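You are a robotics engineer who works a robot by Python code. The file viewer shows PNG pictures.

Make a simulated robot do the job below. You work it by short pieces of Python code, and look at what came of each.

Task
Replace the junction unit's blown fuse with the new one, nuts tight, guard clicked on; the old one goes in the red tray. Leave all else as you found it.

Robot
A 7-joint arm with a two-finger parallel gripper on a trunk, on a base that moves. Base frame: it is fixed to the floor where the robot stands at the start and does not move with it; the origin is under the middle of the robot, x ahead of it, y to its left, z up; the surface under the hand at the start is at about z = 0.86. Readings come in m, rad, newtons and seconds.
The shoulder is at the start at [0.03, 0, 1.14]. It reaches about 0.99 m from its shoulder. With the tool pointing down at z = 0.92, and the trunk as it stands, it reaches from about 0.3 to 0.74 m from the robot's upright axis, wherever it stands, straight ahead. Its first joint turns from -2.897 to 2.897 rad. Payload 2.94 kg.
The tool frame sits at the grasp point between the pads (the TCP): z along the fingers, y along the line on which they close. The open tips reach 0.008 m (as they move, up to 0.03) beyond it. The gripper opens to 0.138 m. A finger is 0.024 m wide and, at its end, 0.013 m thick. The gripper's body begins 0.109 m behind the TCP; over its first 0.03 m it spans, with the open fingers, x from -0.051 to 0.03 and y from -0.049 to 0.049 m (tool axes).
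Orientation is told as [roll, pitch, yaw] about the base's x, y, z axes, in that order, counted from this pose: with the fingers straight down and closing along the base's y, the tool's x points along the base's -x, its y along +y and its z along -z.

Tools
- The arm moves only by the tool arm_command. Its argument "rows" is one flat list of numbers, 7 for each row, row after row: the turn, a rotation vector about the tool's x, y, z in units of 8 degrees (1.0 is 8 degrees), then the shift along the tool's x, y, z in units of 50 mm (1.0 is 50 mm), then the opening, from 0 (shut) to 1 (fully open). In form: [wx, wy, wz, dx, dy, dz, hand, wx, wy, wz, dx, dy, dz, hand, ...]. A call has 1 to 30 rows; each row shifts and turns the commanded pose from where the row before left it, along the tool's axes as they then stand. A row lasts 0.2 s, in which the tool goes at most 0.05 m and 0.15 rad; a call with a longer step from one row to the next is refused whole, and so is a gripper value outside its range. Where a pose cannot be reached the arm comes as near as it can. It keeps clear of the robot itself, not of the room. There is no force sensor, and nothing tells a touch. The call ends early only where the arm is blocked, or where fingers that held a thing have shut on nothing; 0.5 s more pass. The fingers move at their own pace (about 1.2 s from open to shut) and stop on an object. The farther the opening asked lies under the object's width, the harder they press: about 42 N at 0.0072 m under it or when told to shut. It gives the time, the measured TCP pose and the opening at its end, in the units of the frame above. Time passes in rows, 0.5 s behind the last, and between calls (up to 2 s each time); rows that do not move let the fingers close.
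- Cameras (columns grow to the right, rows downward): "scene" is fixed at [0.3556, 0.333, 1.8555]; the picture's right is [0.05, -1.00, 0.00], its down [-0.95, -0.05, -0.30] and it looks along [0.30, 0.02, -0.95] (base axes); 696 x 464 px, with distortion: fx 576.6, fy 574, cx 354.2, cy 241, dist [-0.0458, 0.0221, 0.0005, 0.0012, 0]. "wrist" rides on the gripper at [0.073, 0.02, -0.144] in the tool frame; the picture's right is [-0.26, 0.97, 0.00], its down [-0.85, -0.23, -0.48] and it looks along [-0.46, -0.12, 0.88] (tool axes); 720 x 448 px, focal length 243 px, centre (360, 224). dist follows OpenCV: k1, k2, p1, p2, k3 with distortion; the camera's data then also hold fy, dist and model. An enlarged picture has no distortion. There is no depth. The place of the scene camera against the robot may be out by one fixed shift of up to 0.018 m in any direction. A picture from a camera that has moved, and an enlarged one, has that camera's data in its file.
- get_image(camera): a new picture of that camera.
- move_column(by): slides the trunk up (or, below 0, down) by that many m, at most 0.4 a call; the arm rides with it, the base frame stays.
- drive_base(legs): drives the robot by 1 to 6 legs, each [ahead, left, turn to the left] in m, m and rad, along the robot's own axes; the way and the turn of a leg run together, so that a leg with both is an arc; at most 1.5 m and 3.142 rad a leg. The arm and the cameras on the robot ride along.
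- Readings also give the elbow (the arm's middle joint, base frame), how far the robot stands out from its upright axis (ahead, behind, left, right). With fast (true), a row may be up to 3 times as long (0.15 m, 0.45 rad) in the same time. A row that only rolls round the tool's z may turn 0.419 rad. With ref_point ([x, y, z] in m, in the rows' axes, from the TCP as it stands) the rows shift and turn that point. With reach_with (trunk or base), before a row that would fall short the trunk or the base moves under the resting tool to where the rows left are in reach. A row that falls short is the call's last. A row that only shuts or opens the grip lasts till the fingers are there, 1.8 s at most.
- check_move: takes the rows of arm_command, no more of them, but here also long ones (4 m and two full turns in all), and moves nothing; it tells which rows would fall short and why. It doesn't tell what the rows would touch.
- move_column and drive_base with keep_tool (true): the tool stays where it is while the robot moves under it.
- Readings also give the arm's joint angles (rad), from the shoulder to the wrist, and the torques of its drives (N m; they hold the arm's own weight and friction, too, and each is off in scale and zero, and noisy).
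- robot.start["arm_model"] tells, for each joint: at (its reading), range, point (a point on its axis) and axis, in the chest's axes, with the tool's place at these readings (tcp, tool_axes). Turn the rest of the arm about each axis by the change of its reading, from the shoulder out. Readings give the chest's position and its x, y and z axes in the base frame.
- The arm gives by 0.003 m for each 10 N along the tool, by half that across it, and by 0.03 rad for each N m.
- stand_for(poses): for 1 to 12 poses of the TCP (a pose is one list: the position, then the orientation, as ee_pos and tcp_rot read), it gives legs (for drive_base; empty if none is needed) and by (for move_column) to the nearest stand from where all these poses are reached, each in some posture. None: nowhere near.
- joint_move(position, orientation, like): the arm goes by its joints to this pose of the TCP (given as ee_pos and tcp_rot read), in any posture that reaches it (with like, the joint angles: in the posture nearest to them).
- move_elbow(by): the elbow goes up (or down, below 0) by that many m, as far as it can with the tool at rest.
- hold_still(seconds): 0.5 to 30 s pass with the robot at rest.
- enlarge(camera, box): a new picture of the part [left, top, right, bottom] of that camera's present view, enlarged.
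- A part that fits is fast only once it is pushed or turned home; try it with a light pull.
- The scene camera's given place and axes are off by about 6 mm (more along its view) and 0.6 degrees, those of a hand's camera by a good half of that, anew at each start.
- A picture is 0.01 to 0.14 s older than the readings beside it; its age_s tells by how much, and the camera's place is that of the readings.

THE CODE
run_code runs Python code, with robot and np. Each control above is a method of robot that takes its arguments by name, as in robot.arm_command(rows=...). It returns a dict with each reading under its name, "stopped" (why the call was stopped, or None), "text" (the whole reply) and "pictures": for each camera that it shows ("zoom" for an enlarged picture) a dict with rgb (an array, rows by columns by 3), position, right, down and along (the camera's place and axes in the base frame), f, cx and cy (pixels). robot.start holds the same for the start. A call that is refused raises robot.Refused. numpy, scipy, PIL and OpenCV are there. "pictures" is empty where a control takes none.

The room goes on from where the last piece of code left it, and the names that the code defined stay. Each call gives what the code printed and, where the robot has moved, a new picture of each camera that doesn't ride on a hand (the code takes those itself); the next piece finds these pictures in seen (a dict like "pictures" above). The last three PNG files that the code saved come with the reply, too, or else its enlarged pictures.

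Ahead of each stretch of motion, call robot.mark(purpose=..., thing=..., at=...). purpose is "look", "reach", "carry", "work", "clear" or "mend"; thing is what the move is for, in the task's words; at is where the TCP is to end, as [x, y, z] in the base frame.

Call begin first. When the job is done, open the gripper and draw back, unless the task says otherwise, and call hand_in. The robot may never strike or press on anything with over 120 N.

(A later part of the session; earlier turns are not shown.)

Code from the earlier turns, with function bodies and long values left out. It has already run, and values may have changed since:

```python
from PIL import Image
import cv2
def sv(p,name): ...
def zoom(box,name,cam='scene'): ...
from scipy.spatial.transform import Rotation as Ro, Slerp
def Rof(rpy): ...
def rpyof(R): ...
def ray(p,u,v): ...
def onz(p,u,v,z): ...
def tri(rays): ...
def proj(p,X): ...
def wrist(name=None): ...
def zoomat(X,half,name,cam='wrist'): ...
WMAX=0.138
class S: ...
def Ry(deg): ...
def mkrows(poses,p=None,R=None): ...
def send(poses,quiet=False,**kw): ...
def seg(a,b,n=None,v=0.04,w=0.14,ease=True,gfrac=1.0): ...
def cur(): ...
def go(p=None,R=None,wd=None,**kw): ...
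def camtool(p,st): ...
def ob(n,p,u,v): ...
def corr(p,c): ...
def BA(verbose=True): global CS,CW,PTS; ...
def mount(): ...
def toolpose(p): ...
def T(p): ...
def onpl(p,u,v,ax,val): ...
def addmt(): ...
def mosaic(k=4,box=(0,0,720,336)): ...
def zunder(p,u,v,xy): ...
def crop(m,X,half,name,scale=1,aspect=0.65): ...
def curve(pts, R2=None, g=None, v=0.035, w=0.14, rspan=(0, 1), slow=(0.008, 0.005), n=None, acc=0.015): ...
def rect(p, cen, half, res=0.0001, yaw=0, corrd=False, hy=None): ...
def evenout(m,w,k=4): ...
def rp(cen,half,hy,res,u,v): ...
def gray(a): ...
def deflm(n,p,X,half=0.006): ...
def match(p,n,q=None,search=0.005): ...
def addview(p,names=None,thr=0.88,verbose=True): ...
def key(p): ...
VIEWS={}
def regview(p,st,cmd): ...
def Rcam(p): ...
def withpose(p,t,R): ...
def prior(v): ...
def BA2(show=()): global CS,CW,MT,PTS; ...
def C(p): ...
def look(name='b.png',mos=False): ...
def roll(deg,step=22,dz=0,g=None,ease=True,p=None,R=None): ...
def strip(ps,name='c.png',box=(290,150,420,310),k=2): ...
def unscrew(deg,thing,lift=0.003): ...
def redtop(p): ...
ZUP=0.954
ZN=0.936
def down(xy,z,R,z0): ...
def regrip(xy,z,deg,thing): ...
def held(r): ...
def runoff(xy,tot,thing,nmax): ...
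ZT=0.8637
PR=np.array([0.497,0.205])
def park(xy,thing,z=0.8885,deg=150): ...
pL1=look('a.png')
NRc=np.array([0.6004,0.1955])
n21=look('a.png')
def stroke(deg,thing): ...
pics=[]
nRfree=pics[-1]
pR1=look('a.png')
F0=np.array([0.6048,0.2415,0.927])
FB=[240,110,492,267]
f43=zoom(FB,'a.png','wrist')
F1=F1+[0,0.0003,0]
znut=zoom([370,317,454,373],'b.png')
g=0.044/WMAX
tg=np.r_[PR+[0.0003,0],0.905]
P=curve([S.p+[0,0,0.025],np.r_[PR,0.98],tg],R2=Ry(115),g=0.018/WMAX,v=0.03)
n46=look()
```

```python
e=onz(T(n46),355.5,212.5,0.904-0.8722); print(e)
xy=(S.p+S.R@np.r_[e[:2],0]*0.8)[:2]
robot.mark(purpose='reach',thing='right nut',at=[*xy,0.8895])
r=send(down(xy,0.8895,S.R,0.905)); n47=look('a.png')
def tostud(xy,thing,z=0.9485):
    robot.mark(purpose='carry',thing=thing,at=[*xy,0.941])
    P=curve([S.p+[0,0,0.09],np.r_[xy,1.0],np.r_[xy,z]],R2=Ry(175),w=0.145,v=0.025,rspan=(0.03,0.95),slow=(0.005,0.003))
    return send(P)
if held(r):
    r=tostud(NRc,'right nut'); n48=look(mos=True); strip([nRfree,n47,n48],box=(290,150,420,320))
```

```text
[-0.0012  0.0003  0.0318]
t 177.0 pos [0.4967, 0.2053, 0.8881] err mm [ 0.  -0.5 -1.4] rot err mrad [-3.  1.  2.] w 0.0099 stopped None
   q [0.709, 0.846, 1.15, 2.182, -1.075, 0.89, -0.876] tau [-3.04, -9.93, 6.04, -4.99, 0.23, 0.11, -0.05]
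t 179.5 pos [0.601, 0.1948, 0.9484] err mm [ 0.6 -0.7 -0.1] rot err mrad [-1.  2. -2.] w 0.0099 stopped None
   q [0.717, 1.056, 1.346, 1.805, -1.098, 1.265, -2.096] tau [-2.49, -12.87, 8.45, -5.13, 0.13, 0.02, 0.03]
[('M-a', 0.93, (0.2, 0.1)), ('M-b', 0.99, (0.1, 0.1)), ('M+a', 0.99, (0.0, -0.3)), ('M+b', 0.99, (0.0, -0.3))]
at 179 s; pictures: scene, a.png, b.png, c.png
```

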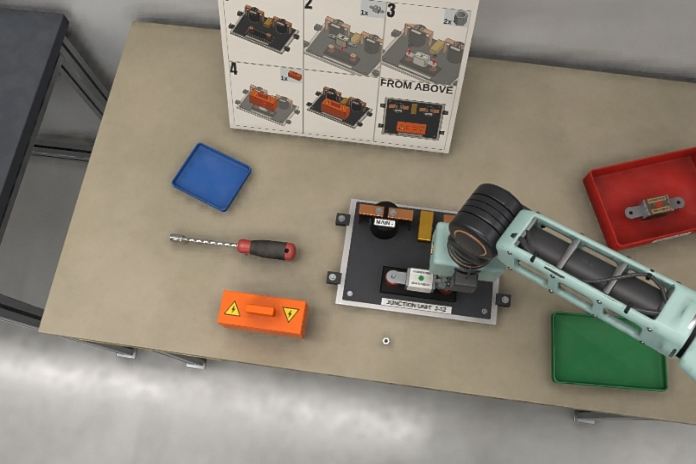

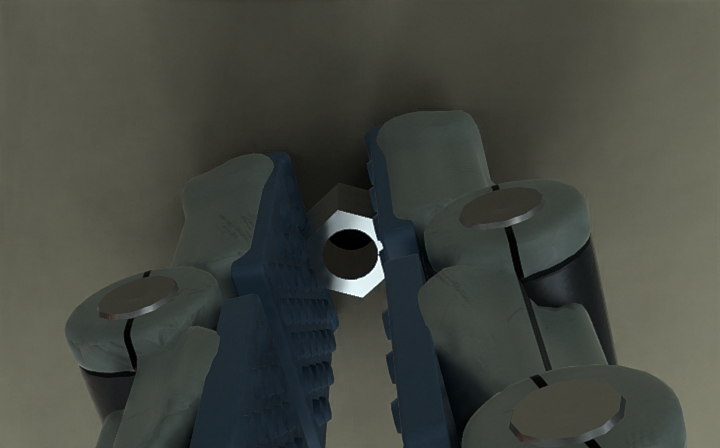

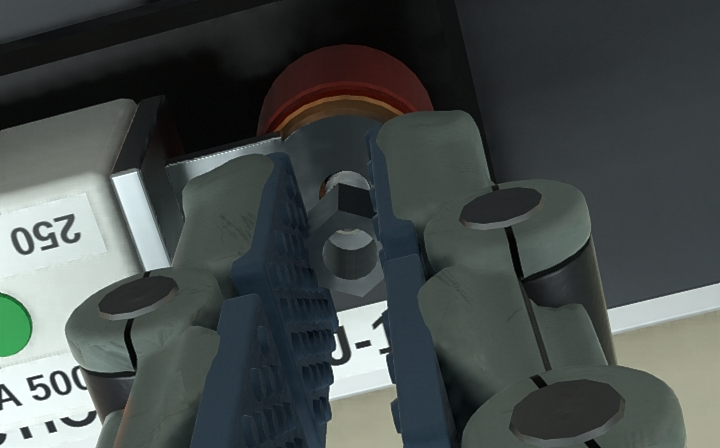

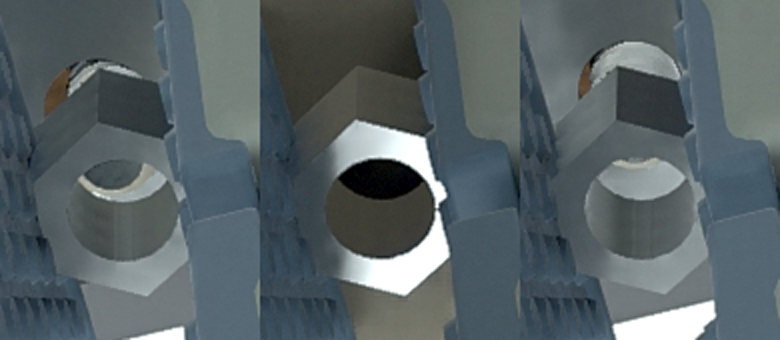

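```python
BA2(show=('NL0','NR0'))
def circ(im,q,c,rad,col=(0,255,0),k=1,off=(0,0)):
    a=np.linspace(0,2*np.pi,40); X=np.array(c)+np.c_[rad*np.cos(a),rad*np.sin(a),0*a]
    for u,v in proj(q,X): cv2.circle(im,(int(round((u-off[0])*k)),int(round((v-off[1])*k))),1,col,-1)
def nutoff(p,hole,stud,znut=0.0162):
    t,R=VIEWS[key(p)]['fit']; nt=onz(T(p),*hole,znut); nb=t+R@(nt+[0,0,0.0085])
    print('nut in tool',nt,'nut bottom - stud top mm',(nb-stud)*1000)
    im=cv2.resize(np.clip((p['rgb'][20:320,240:460]/255.)**0.7*280,0,255).astype(np.uint8),None,fx=3,fy=3,interpolation=cv2.INTER_CUBIC)
    q=C(p); circ(im,q,stud,0.0021,k=3,off=(240,20)); circ(im,q,np.r_[stud[:2],0.9107],0.003,k=3,off=(240,20)); circ(im,q,np.r_[stud[:2],0.886],0.013,k=3,off=(240,20))
    circ(im,q,nb,0.0033,(255,0,255),3,(240,20)); circ(im,q,t+R@nt,0.0033,(255,0,255),3,(240,20))
    Image.fromarray(im).save('a.png'); return nb-stud
e=nutoff(n48,(350,254),PTS['NR0'])
```

```text
CW [-0.2  5.7  2.  -1.9  0.8 -5.7] [0.3 1.6 3.  1.2 1.2 1.4] cam in tool [ 0.067   0.0177 -0.1437] 
CS [  2.8 -12.9   6.7   0.9 -10.2   2.8] rms mm 0.10583880346059615
 view 10 [0.6106 0.2871 0.9529] yaw -95 fit-cmd [ 2.03 -0.14 -1.06] [-1.5  0.6  2.7]
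 view 11 [0.6022 0.1959 0.9533] yaw -125 fit-cmd [ 1.79  0.39 -0.72] [ 2.9  5.4 -3.8]
 view 12 [0.6048 0.242  0.9634] yaw 85 fit-cmd [ 0.32  0.64 -1.63] [0.3 5.  0.6]
 view 13 [0.6056 0.242  0.9262] yaw 85 fit-cmd [ 0.83  0.54 -0.85] [ 1.5  4.7 -0.6]
 view 14 [0.6047 0.2421 0.9476] yaw 85 fit-cmd [-0.12  0.6   0.57] [-0.3  5.2  0.7]
 view 15 [ 0.5059 -0.081   0.9381] yaw 88 fit-cmd [ 0.09  0.1  -1.87] [ 0.   0.8 -0.9]
 view 16 [0.6065 0.242  0.944 ] yaw 85 fit-cmd [ 1.71  0.47 -0.98] [ 0.7  2.9 -2.7]
 view 17 [0.6012 0.1951 0.9479] yaw 175 fit-cmd [ 0.76 -0.39 -0.62] [-1.   2.2 -2.1]
NL0 [0.6091 0.2872 0.9195] [0.2 0.3 3.4]
NR0 [0.6011 0.1958 0.9201] [0.2 0.2 3.4]
nut in tool [-0.0001 -0.0002  0.0162] nut bottom - stud top mm [-0.1151 -0.4689  3.044 ]
at 179 s; pictures: a.png
```

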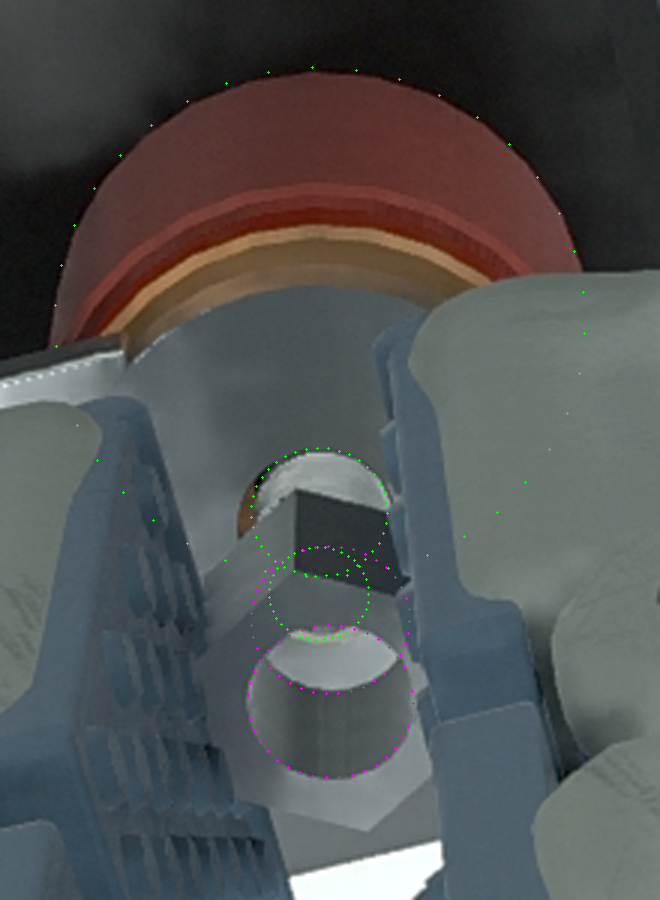

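```python
NRc=np.array([0.6004,0.1957])
r=send([(np.r_[NRc,z],S.R,0) for z in (0.9465,0.9445,0.9425,0.941,0.9395)])
n49=look(); print(toolpose(n49)[0]); strip([pics[-2],nRfree,n48,n49],box=(290,150,420,320))
```

```text
t 180.6 pos [0.6003, 0.196, 0.9399] err mm [-0.1  0.3  0.4] rot err mrad [-1.  2. -4.] w 0.0099 stopped None
   q [0.712, 1.065, 1.332, 1.806, -1.107, 1.253, -2.091] tau [-3.0, -11.87, 8.02, -5.2, -0.25, -0.5, -0.06]
[0.6017 0.196  0.9405]
at 181 s; pictures: scene, b.png, c.png
```

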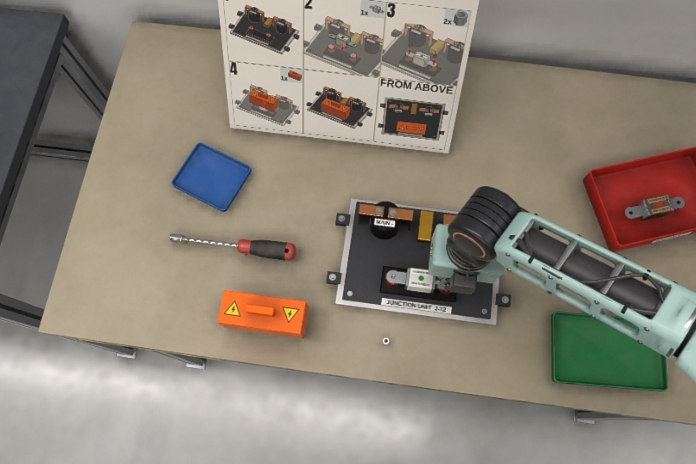

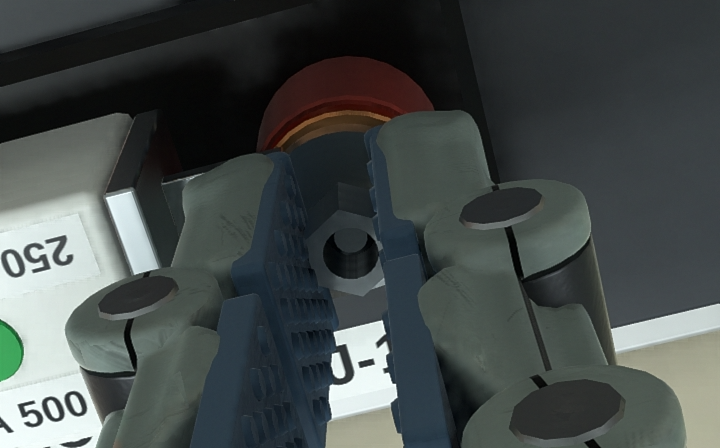

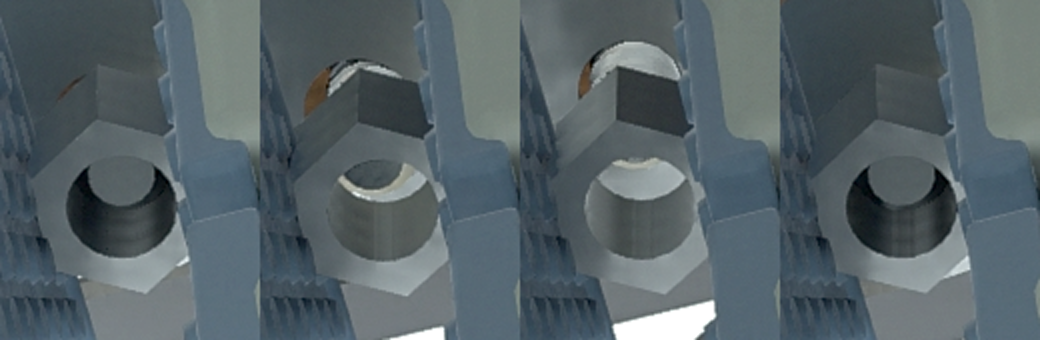

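```python
def depth(p):
    # gap (px) between the far rim of the bore and the stud top's edge
    g=cv2.GaussianBlur(gray(p['rgb']),(0,0),0.6); pr=np.log(g[235:300,349:355].mean(1)+12); d=np.diff(pr)
    i=int(np.argmin(d[10:48]))+10; j=int(np.argmax(d[max(i+3,30):56]))+max(i+3,30)
    f=lambda k:k+(d[k+1]-d[k-1])/(d[k-1]+d[k]+d[k+1])
    return round(float(f(j)-f(i)),1),i+235,j+235
print('ref',[depth(p) for p in [n21]+pics[:5]],depth(n49))
refR=pics
robot.mark(purpose='work',thing='right nut',at=[*NRc,0.939])
p0=S.p-[0,0,0.001]
r=send([(p0,S.R,0)]+roll(-300,step=20,p=p0)); n50=look('a.png')
r=send([(np.r_[NRc,0.943],S.R,0)]); n51=look()
print(depth(n50),depth(n51)); strip([n49,n50,n51,refR[3]],box=(290,150,420,320))
```

```text
ref [(9.3, 272, 282), (14.7, 267, 282), (17.7, 258, 276), (20.0, 263, 283), (23.1, 258, 281), (25.8, 252, 278)] (26.0, 252, 278)
t 184.4 pos [0.601, 0.1945, 0.9394] err mm [ 0.6 -1.2  0.9] rot err mrad [ 2. -2. -5.] w 0.0099 stopped None
   q [0.089, 0.555, 0.309, 1.813, -0.222, 0.806, 2.522] tau [-3.0, -12.73, 0.63, -7.0, 0.18, -0.07, -0.04]
t 184.7 pos [0.6011, 0.1945, 0.9395] err mm [ 0.7 -1.2 -3.5] rot err mrad [ 1. -1. -3.] w 0.0099 stopped None
   q [0.089, 0.553, 0.309, 1.813, -0.222, 0.808, 2.519] tau [-2.99, -16.15, 1.25, -10.0, 0.05, -0.1, -0.08]
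(23.6, 254, 278) (23.2, 255, 278)
at 185 s; pictures: scene, a.png, b.png, c.png
```

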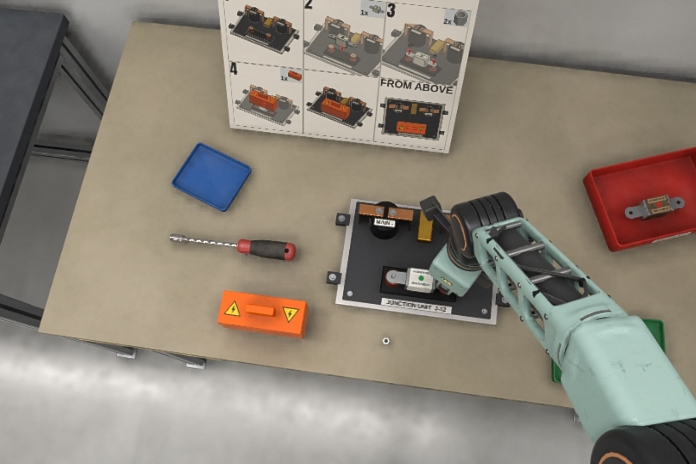

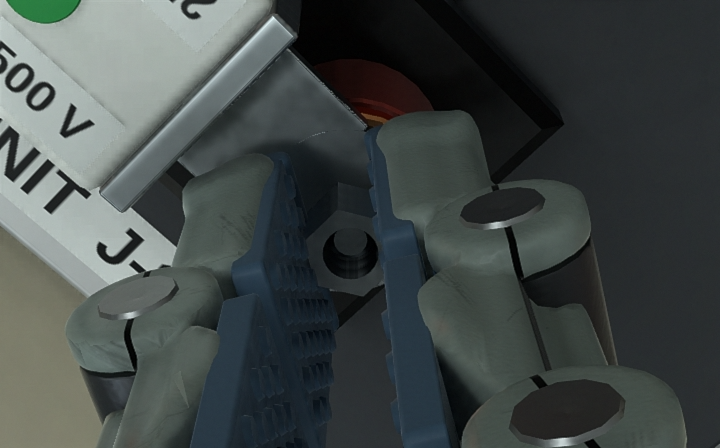

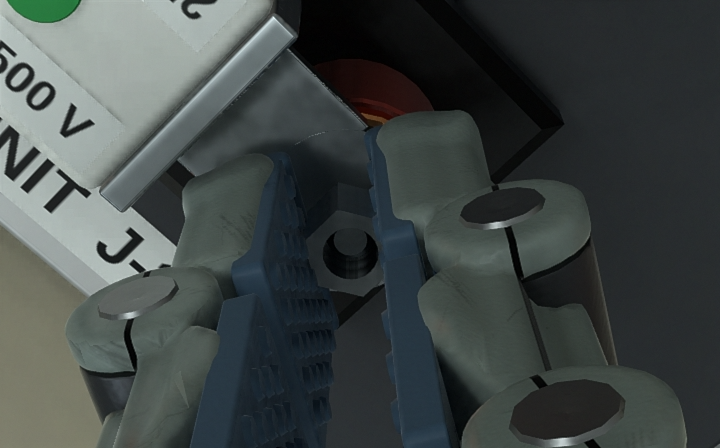

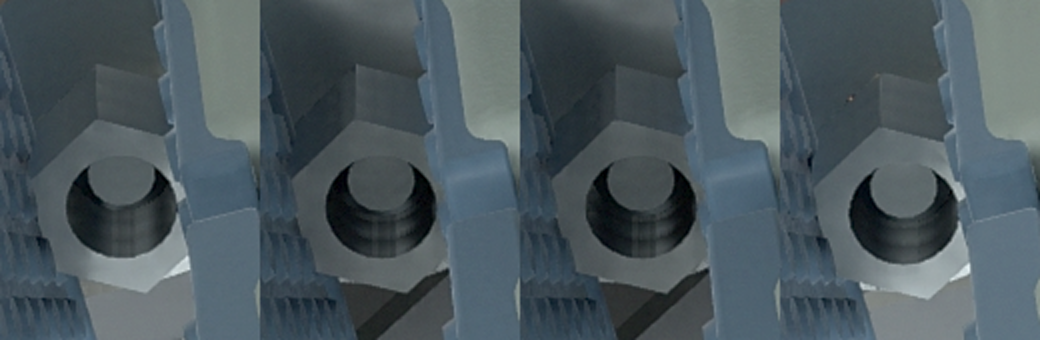

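```python
GO=0.0145/WMAX
def rundown(xy,rem,thing,n):
    out=[]
    for i in range(n):
        r=regrip(xy,ZN+0.0005+rem/360*0.001,300,thing)
        if not held(r): print('NOT HELD'); look(); break
        r=stroke(-300,thing); rem-=300; p=look(); out.append(p); d=depth(p)
        print('rem',rem,'seen',round((d[0]-9.3)/2.75*300),d,'elbow',r['elbow'])
        if not held(r): print('NOT HELD'); break
    if out: strip(out,box=(290,150,420,320))
    return rem,out
remR,picsR=rundown(NRc,1540,'right nut',4)
```

```text
t 190.5 pos [0.6012, 0.1954, 0.9415] err mm [ 0.8 -0.3  0.7] rot err mrad [0. 1. 3.] w 0.0099 stopped None
   q [0.717, 1.068, 1.339, 1.812, -1.114, 1.255, -2.093] tau [-1.98, -12.93, 7.54, -4.98, -0.18, 0.39, -0.08]
t 193.7 pos [0.6002, 0.1952, 0.9401] err mm [-0.2 -0.5 -0.7] rot err mrad [ 2.  1. -5.] w 0.0099 stopped None
   q [0.094, 0.555, 0.316, 1.812, -0.223, 0.81, 2.522] tau [-3.04, -14.03, 0.64, -7.61, 0.14, 0.02, -0.08]
rem 1240 seen 1189 (20.2, 254, 274) elbow [0.3386, 0.1088, 1.4314]
t 198.9 pos [0.6013, 0.1951, 0.9402] err mm [ 0.9 -0.6  0.3] rot err mrad [ 3. -0.  4.] w 0.0099 stopped None
   q [0.716, 1.066, 1.335, 1.81, -1.112, 1.251, -2.094] tau [-2.38, -12.83, 8.55, -5.17, 0.09, 0.01, -0.05]
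t 202.1 pos [0.6, 0.1971, 0.9385] err mm [-0.4  1.4 -1.4] rot err mrad [ 6.  1. -5.] w 0.0099 stopped None
   q [0.103, 0.559, 0.323, 1.812, -0.227, 0.808, 2.522] tau [-1.75, -14.1, -0.92, -7.85, -0.37, -0.01, -0.02]
rem 940 seen 927 (17.8, 260, 278) elbow [0.3376, 0.1065, 1.4279]
t 207.3 pos [0.5997, 0.1953, 0.9379] err mm [-0.7 -0.4 -1.2] rot err mrad [4. 5. 2.] w 0.0099 stopped None
   q [0.716, 1.068, 1.328, 1.812, -1.108, 1.244, -2.098] tau [-1.36, -12.66, 8.11, -5.06, -0.05, 0.42, -0.06]
t 210.5 pos [0.5996, 0.1948, 0.9362] err mm [-0.8 -0.9 -2.9] rot err mrad [ 4.  1. -3.] w 0.0099 stopped None
   q [0.098, 0.56, 0.316, 1.815, -0.227, 0.801, 2.52] tau [-2.31, -15.49, 0.3, -9.07, -0.31, 0.14, -0.02]
rem 640 seen 622 (15.0, 261, 276) elbow [0.3385, 0.1091, 1.4256]
t 215.7 pos [0.5998, 0.1953, 0.9365] err mm [-0.6 -0.4 -1.8] rot err mrad [-0. -4.  1.] w 0.0099 stopped None
   q [0.719, 1.075, 1.339, 1.817, -1.124, 1.25, -2.087] tau [-1.75, -13.12, 8.41, -5.1, -0.08, 0.25, -0.05]
t 219.3 pos [0.6, 0.1952, 0.9358] err mm [-0.4 -0.5 -2.5] rot err mrad [1. 1. 1.] w 0.0099 stopped None
   q [0.106, 0.565, 0.332, 1.812, -0.241, 0.806, 2.531] tau [-2.68, -15.88, 1.86, -8.84, 0.14, -0.08, -0.09]
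rem 340 seen 316 (12.2, 266, 278) elbow [0.339, 0.1072, 1.4271]
at 219 s; pictures: scene, b.png, c.png
```

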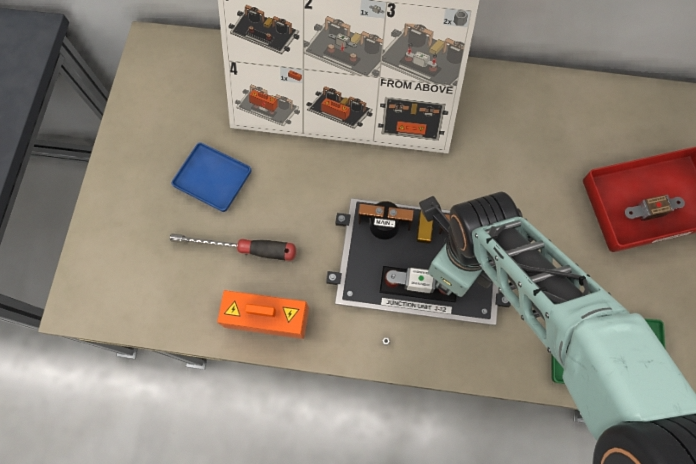

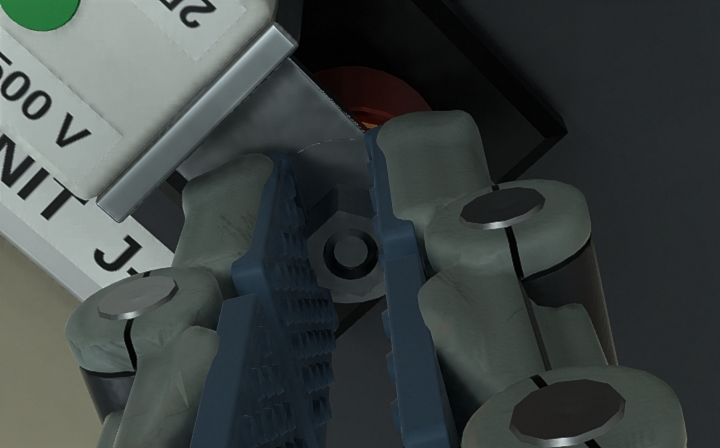

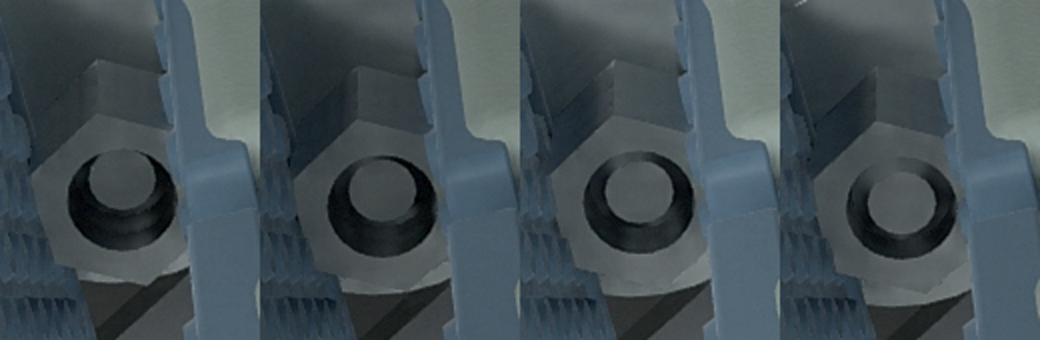

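```python
def yawerr(r): return Ro.from_matrix(Rof(r['tcp_rot'])@S.R.T).as_rotvec()[2]
def snug(thing,maxdeg,step=10):
    out=[];done=0
    while done<maxdeg:
        r=send(roll(-step,step=5,ease=False)); done+=step; out.append(look())
        if abs(r['joint torques'][6]+0.06)>0.17 or r['width']>0.0103 or r['stopped']: print('RESISTS at',done); break
    return out
r=regrip(NRc,ZN+0.001,300,'right nut'); n60=look('a.png')
if held(r):
    r=stroke(-270,'right nut'); n61=look(); print(depth(n61))
    pp=[]
    if held(r) and abs(r['joint torques'][6]+0.06)<0.17: pp=snug('right nut',40)
    strip([n60,n61]+pp,box=(290,160,420,320),k=1.5); print([depth(p) for p in pp])
```

```text
t 225.0 pos [0.601, 0.1952, 0.9368] err mm [ 0.6 -0.5 -0.2] rot err mrad [ 3.  1. -1.] w 0.0099 stopped None
   q [0.717, 1.077, 1.34, 1.815, -1.122, 1.255, -2.084] tau [-3.49, -12.97, 8.94, -5.32, 0.35, -0.25, -0.05]
t 228.0 pos [0.6014, 0.1943, 0.9365] err mm [ 1.  -1.4 -0.5] rot err mrad [-1.  0. -9.] w 0.0099 stopped None
   q [0.192, 0.585, 0.445, 1.812, -0.333, 0.822, 2.087] tau [-4.09, -13.64, 2.99, -7.45, 0.51, -0.18, -0.08]
(10.0, 260, 270)
t 228.7 pos [0.6013, 0.1943, 0.9365] err mm [ 0.9 -1.4 -0.5] rot err mrad [-3.  2.  3.] w 0.0099 stopped None
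   q [0.155, 0.576, 0.4, 1.81, -0.3, 0.817, 2.227] tau [-4.15, -14.15, 3.7, -7.87, 0.67, -0.06, -0.05]
t 229.4 pos [0.6013, 0.1945, 0.9365] err mm [ 0.9 -1.2 -0.5] rot err mrad [-6.  6. -3.] w 0.0099 stopped None
   q [0.115, 0.571, 0.349, 1.806, -0.264, 0.817, 2.379] tau [-4.1, -14.83, 3.35, -8.59, 0.71, -0.46, 0.0]
t 230.2 pos [0.6011, 0.1945, 0.9365] err mm [ 0.7 -1.2 -0.5] rot err mrad [-5.  3. -2.] w 0.0099 stopped None
   q [0.082, 0.562, 0.304, 1.81, -0.227, 0.806, 2.524] tau [-4.21, -14.43, 2.78, -8.61, 0.66, -0.56, -0.04]
t 230.9 pos [0.6009, 0.1946, 0.9365] err mm [ 0.5 -1.1 -0.5] rot err mrad [-6. -3.  1.] w 0.0099 stopped None
   q [0.072, 0.559, 0.293, 1.815, -0.225, 0.799, 2.693] tau [-3.72, -14.88, 2.46, -8.04, 0.73, -0.09, 0.11]
[(9.3, 261, 270), (9.3, 261, 270), (9.4, 261, 271), (9.5, 261, 271)]
at 231 s; pictures: scene, a.png, b.png, c.png
```

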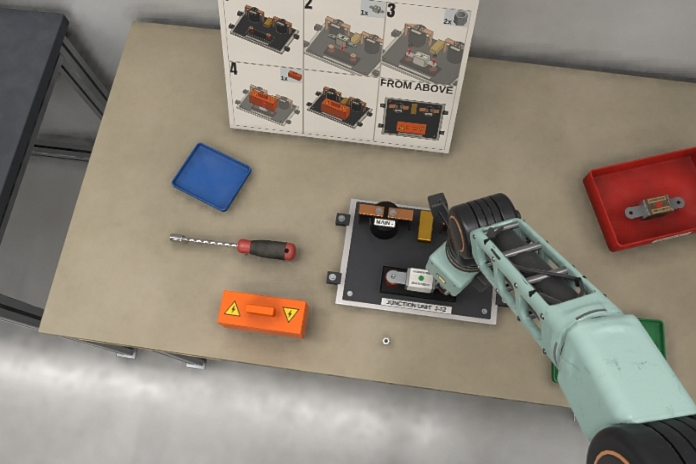

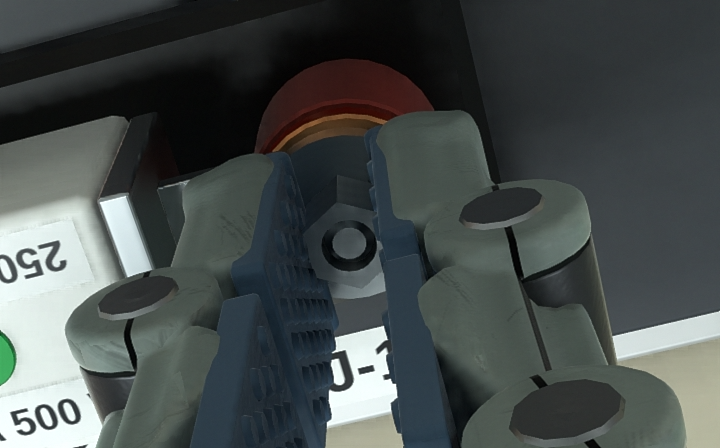

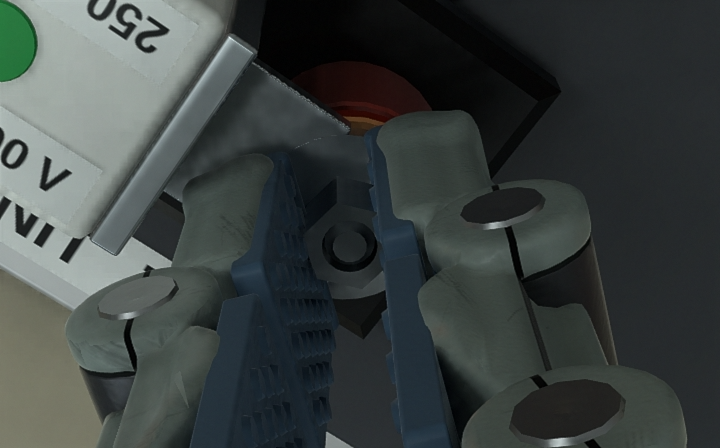

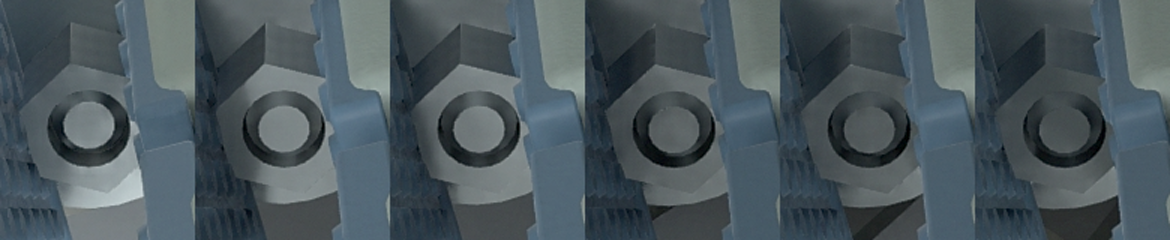

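```python
r=send(roll(-5,step=2.5,ease=False)); n62=look()
strip([n21,pp[-2],pp[-1],n62],box=(290,160,420,320),k=2.4)
```

```text
t 231.5 pos [0.601, 0.1946, 0.9365] err mm [ 0.6 -1.1 -0.5] rot err mrad [-3.  3.  7.] w 0.0099 stopped None
   q [0.058, 0.56, 0.272, 1.808, -0.204, 0.805, 2.758] tau [-4.11, -14.23, 2.51, -9.0, 0.78, -0.52, 0.07]
at 232 s; pictures: scene, b.png, c.png
```

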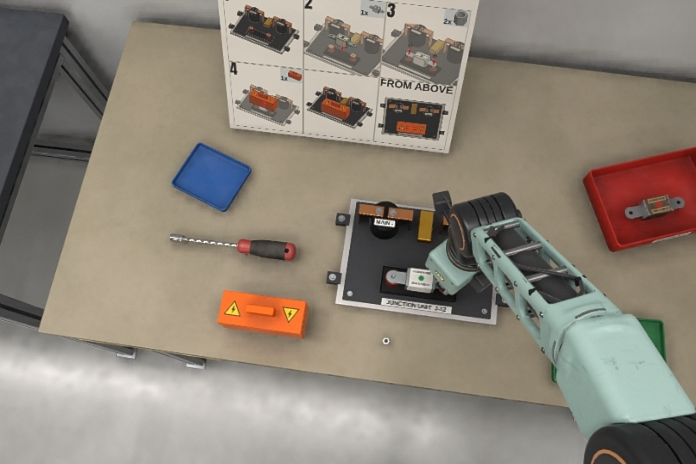

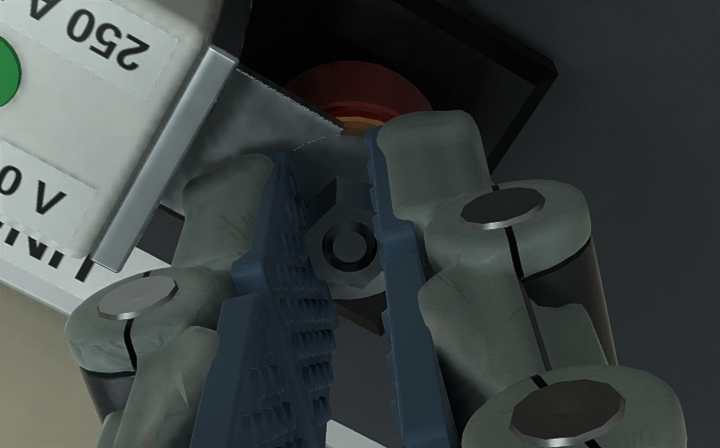

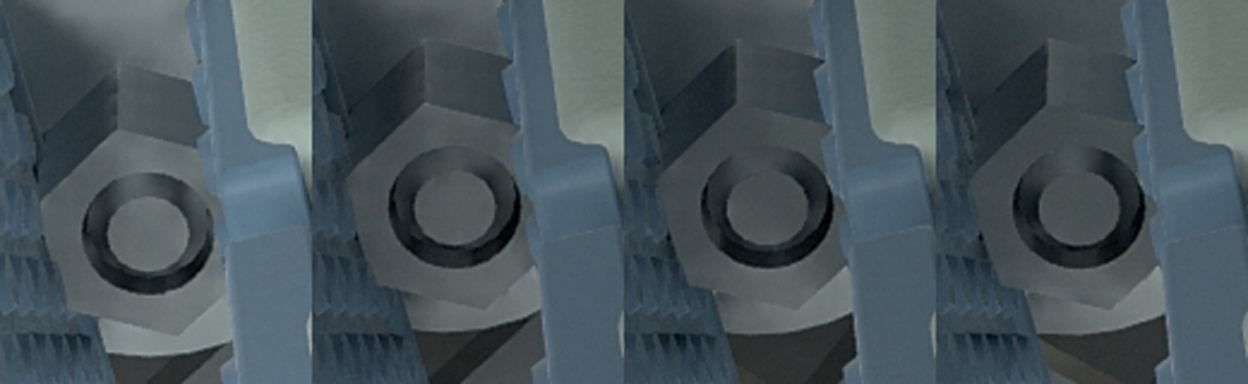

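```python
P=roll(-10,step=3.4,ease=False); print(robot.check_move(rows=mkrows(P))['text'])
r=send(P); n63=look()
strip([n21,pp[-2],n62,n63],box=(290,160,420,320),k=2.4)
```

```text
every row is in reach
t 232.4 pos [0.601, 0.1947, 0.9365] err mm [ 0.6 -1.  -0.5] rot err mrad [-1.  6.  9.] w 0.0099 stopped None
   q [-0.024, 0.552, 0.166, 1.808, -0.12, 0.798, 2.862] tau [-3.8, -13.8, 1.01, -9.09, 0.47, -0.48, 0.13]
at 232 s; pictures: scene, b.png, c.png
```

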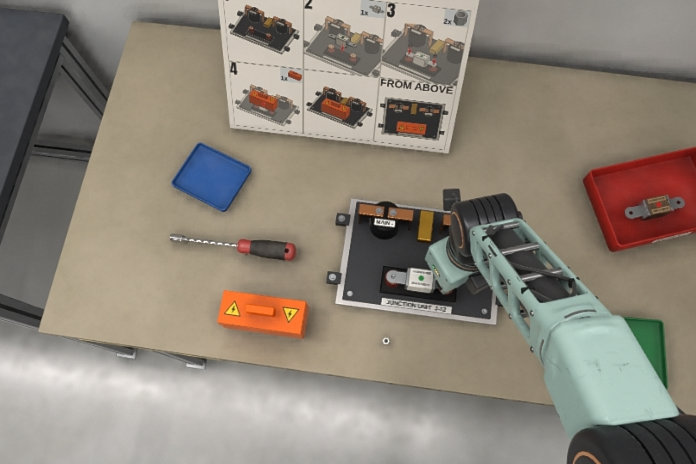

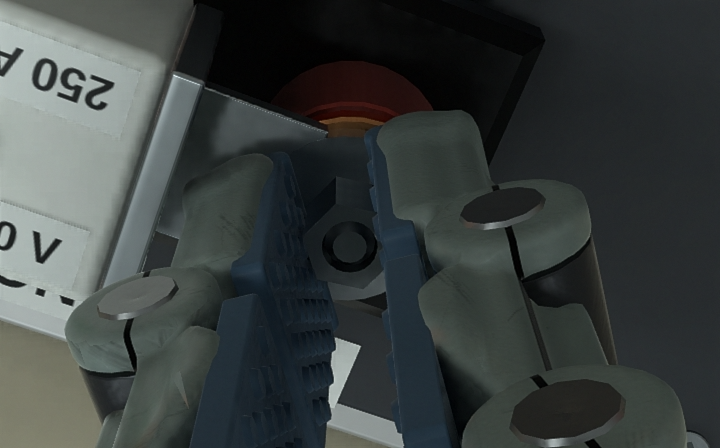

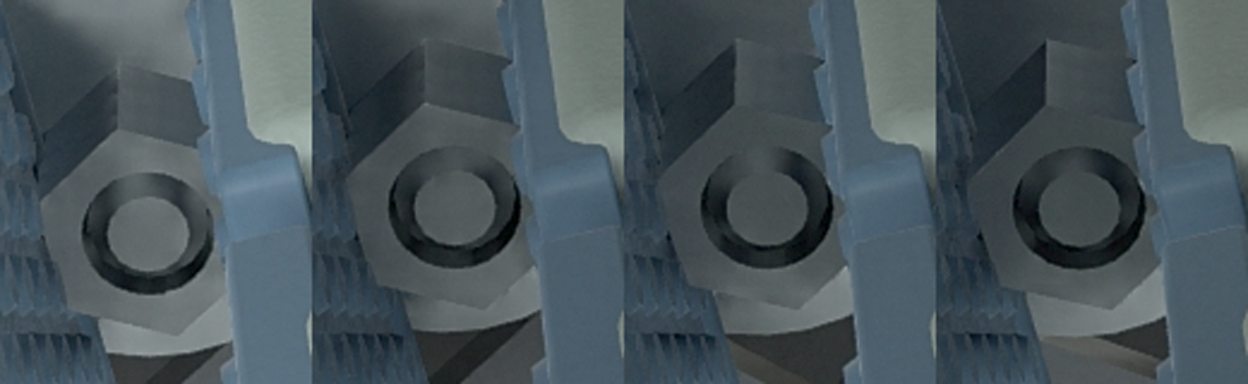

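```python
def letgo(xy,away):
    g=0.0135/WMAX; p=np.r_[xy+away,S.p[2]]
    return [(p,S.R,g),(p+[0,0,0.004],S.R,g),(np.r_[xy+away,(S.p[2]+ZUP)/2+0.003],S.R,g),(np.r_[xy,ZUP],S.R,g)]
robot.mark(purpose='reach',thing='right nut',at=[*NRc,ZN])
P=letgo(NRc,np.array([0,-0.0008]))
P+=roll(240,step=23.5,g=0.0165/WMAX,p=P[-1][0],R=P[-1][1])
GO=0.0165/WMAX
r=send(P+down(NRc,ZN,P[-1][1],ZUP)); GO=0.0145/WMAX
n64=look('a.png'); pp2=[]
if held(r):
    robot.mark(purpose='work',thing='right nut',at=[*NRc,ZN])
    r=send(roll(-10,step=3.4,ease=False)); n65=look()
    strip([n21,n63,n64,n65],box=(290,160,420,320),k=2.4); print(depth(n63),depth(n64),depth(n65))
```

```text
t 237.4 pos [0.6012, 0.1948, 0.9357] err mm [ 0.8 -0.9 -0.3] rot err mrad [2. 3. 0.] w 0.0103 stopped None
   q [0.574, 0.808, 1.012, 1.808, -0.81, 1.009, -0.792] tau [-2.27, -12.61, 6.57, -7.55, -0.05, -0.39, -0.07]
t 238.4 pos [0.6013, 0.1948, 0.9357] err mm [ 0.9 -0.9 -0.3] rot err mrad [ 1.  3. 11.] w 0.0103 stopped None
   q [0.553, 0.787, 0.976, 1.808, -0.775, 0.99, -0.653] tau [-2.86, -13.14, 5.73, -6.49, 0.51, -0.2, 0.29]
(9.1, 262, 271) (8.2, 269, 277) (8.4, 268, 276)
at 238 s; pictures: scene, a.png, b.png, c.png
```

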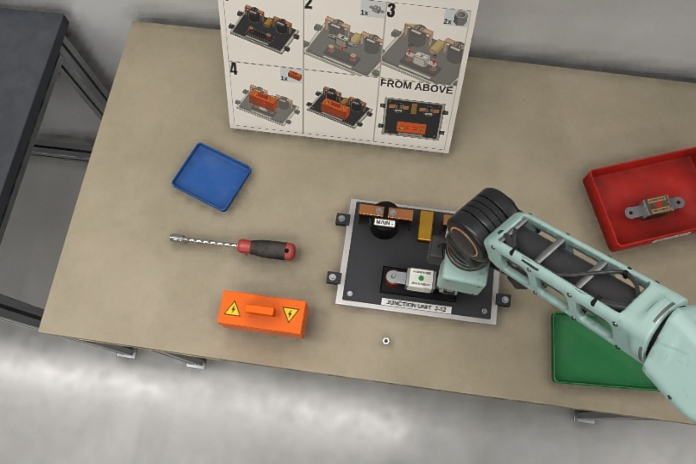

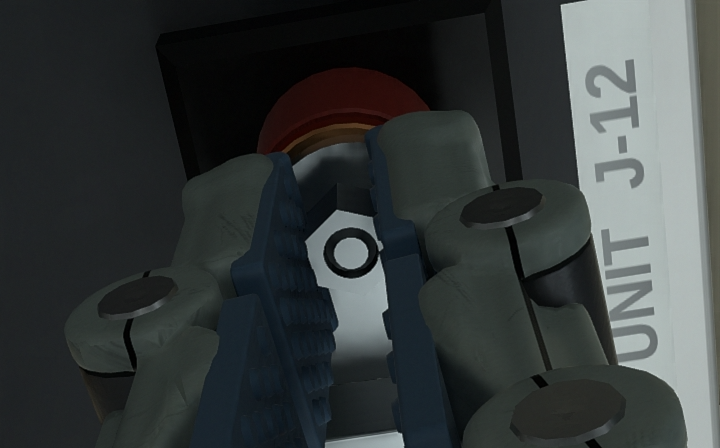

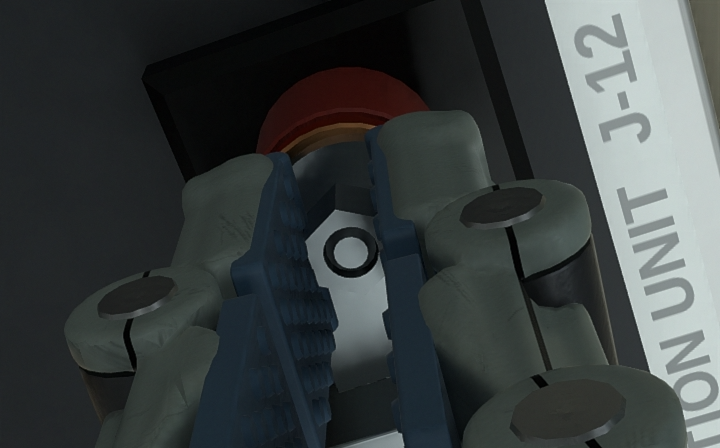

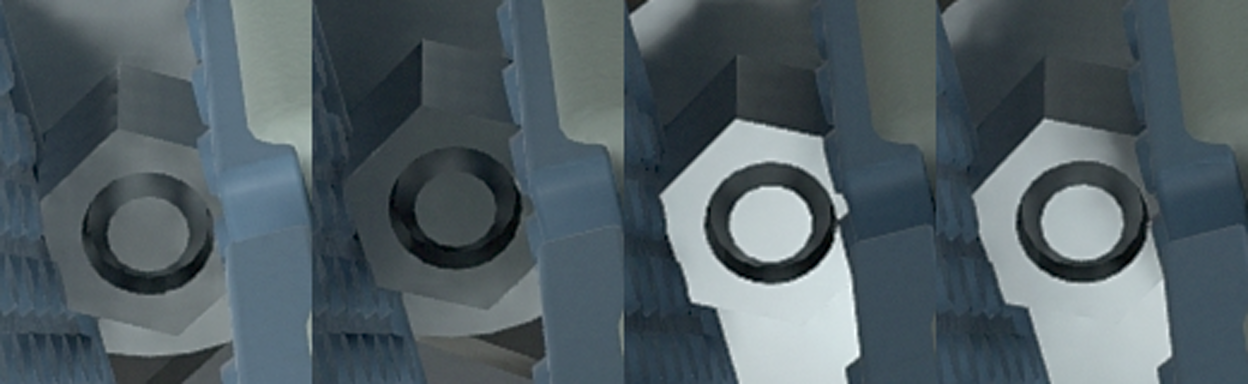

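```python
from scipy.ndimage import map_coordinates
def hexang(p,z=0.0163,ret=False):
    # nut's turn in the grip (deg, + = anticlockwise from above) by fitting the four free edges of its top
    q=T(p); g=np.log(cv2.GaussianBlur(gray(p['rgb']),(0,0),0.8)+10); gy,gx=np.gradient(g); G=np.sqrt(np.hypot(gx,gy))
    a=np.linspace(0,2*np.pi,60,endpoint=False)
    def sc(X): uv=proj(q,X); return map_coordinates(G,[uv[:,1],uv[:,0]],order=1).mean()
    best=max(((sc(np.c_[x+0.0033*np.cos(a),y+0.0033*np.sin(a),0*a+z]),x,y) for x in np.arange(-0.002,0.002,0.00005) for y in np.arange(-0.0008,0.0006,0.00005)))
    _,x,y=best; t=np.linspace(0.1,0.8,15)[:,None]; res=[]
    for th in np.arange(-20,25,0.25):
        V=lambda k:np.array([x+0.00577*np.cos(np.radians(60*k-th)),y+0.00577*np.sin(np.radians(60*k-th)),z])
        res.append((sc(np.vstack([V(i)+(V(j)-V(i))*t for i,j in ((0,1),(0,-1),(3,2),(3,4))])),th))
    return float(max(res)[1])
print([hexang(p) for p in [n21,n60,n61]+pp+[n62,n63,n64,n65]])
r=send(roll(-7,step=3.5,ease=False)); n66=look(); print(hexang(n66))
strip([n21,n64,n65,n66],box=(290,160,420,320),k=2.4)
```

```text
[0.75, 0.25, -0.25, 0.0, 0.25, 0.0, 0.25, 0.5, 2.0, 2.0, 4.25]
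t 239.1 pos [0.6013, 0.1948, 0.9357] err mm [ 0.9 -0.9 -0.3] rot err mrad [ 2.  1. 14.] w 0.0103 stopped None
   q [0.539, 0.77, 0.949, 1.808, -0.75, 0.974, -0.553] tau [-2.57, -13.0, 4.64, -6.94, 0.31, -0.09, 0.33]
5.5
at 239 s; pictures: scene, b.png, c.png
```

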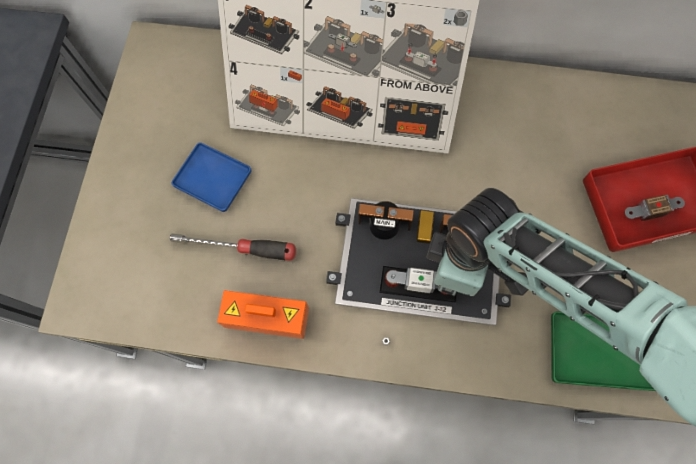

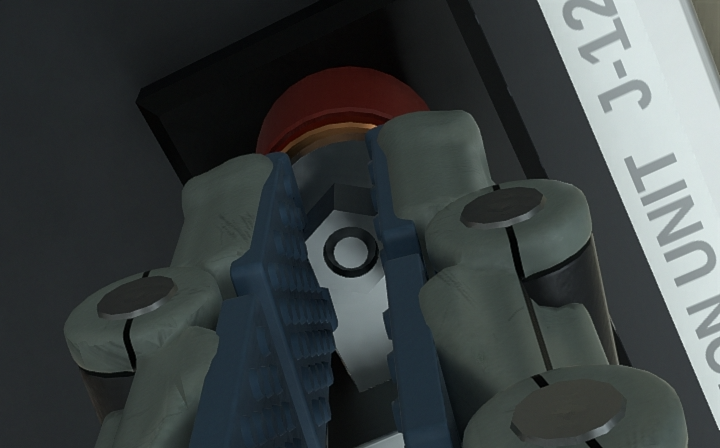

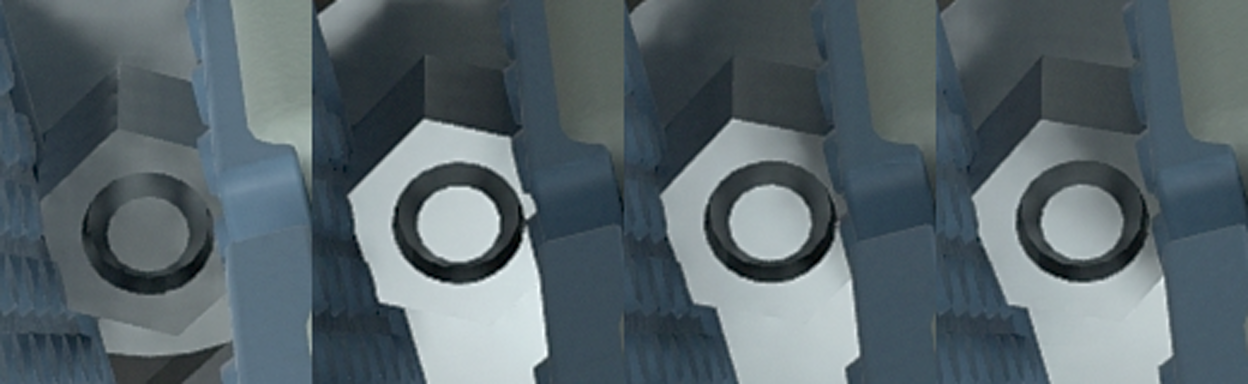

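```python
hs=[hexang(n66)]; pp3=[n66]
for i in range(2):
    r=send(roll(-10,step=5,ease=False)); pp3.append(look()); hs.append(hexang(pp3[-1])); print(hs)
    if hs[-1]-hs[-2]>5 or hs[-1]>12: break
strip(pp3,box=(290,160,420,320),k=2.4)
```

```text
t 240.0 pos [0.6014, 0.195, 0.9357] err mm [ 1.  -0.7 -0.3] rot err mrad [4. 1. 6.] w 0.0111 stopped None
   q [0.515, 0.747, 0.908, 1.81, -0.712, 0.951, -0.396] tau [-2.94, -13.03, 4.74, -6.58, 0.45, 0.11, 0.23]
[5.5, 16.25]
at 240 s; pictures: scene, b.png, c.png
```

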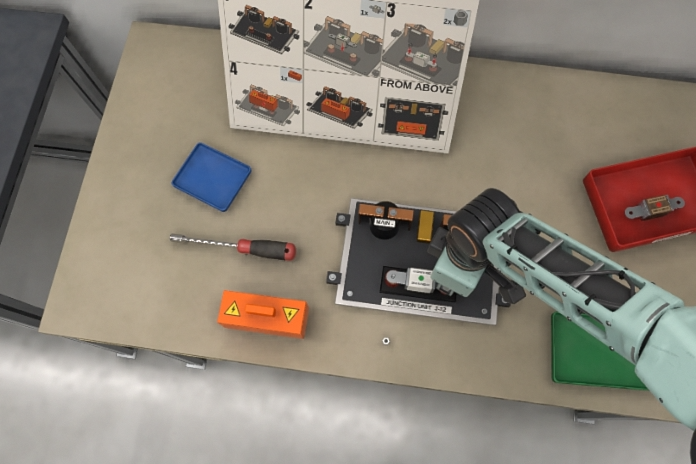

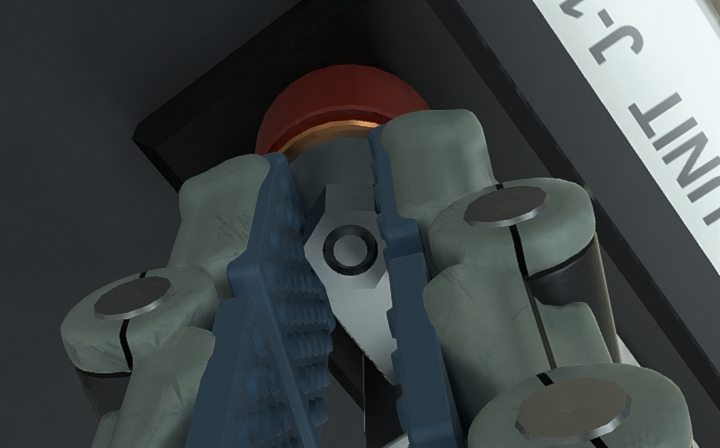

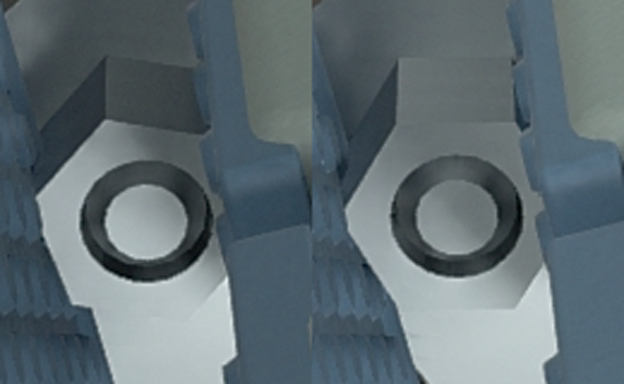

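```python
g=0.018/WMAX
robot.mark(purpose='clear',thing='right nut',at=[*NRc,ZUP])
r=send([(S.p,S.R,0.0165/WMAX),(np.r_[NRc,0.943],S.R,0.0165/WMAX),(np.r_[NRc,ZUP],S.R,0.0165/WMAX)])
n67=look('a.png')
PLc=np.array([0.5050,0.2948])
robot.mark(purpose='reach',thing='left nut',at=[*PLc,0.8895])
P=curve([S.p+[0,0,0.03],np.r_[PLc,0.98],np.r_[PLc,0.905]],R2=Ry(145),g=0.0165/WMAX,v=0.03,w=0.145)
r=send(P)
n70=look()
zs6=zoom([378,252,462,308],'c.png')
```

```text
t 241.2 pos [0.6011, 0.1943, 0.9536] err mm [ 0.7 -1.4 -0.4] rot err mrad [-4.  0.  3.] w 0.0161 stopped None
   q [0.534, 0.726, 0.944, 1.799, -0.703, 0.993, -0.398] tau [-2.92, -11.97, 5.41, -7.2, 0.21, 0.08, -0.1]
t 243.9 pos [0.5043, 0.2943, 0.9053] err mm [-0.7 -0.5  0.3] rot err mrad [-3.  3. -2.] w 0.0161 stopped None
   q [0.468, 0.873, 1.164, 2.056, -1.023, 0.97, -1.264] tau [-2.37, -11.42, 6.91, -5.01, 0.18, -0.02, 0.05]
at 244 s; pictures: scene, a.png, b.png, c.png
```

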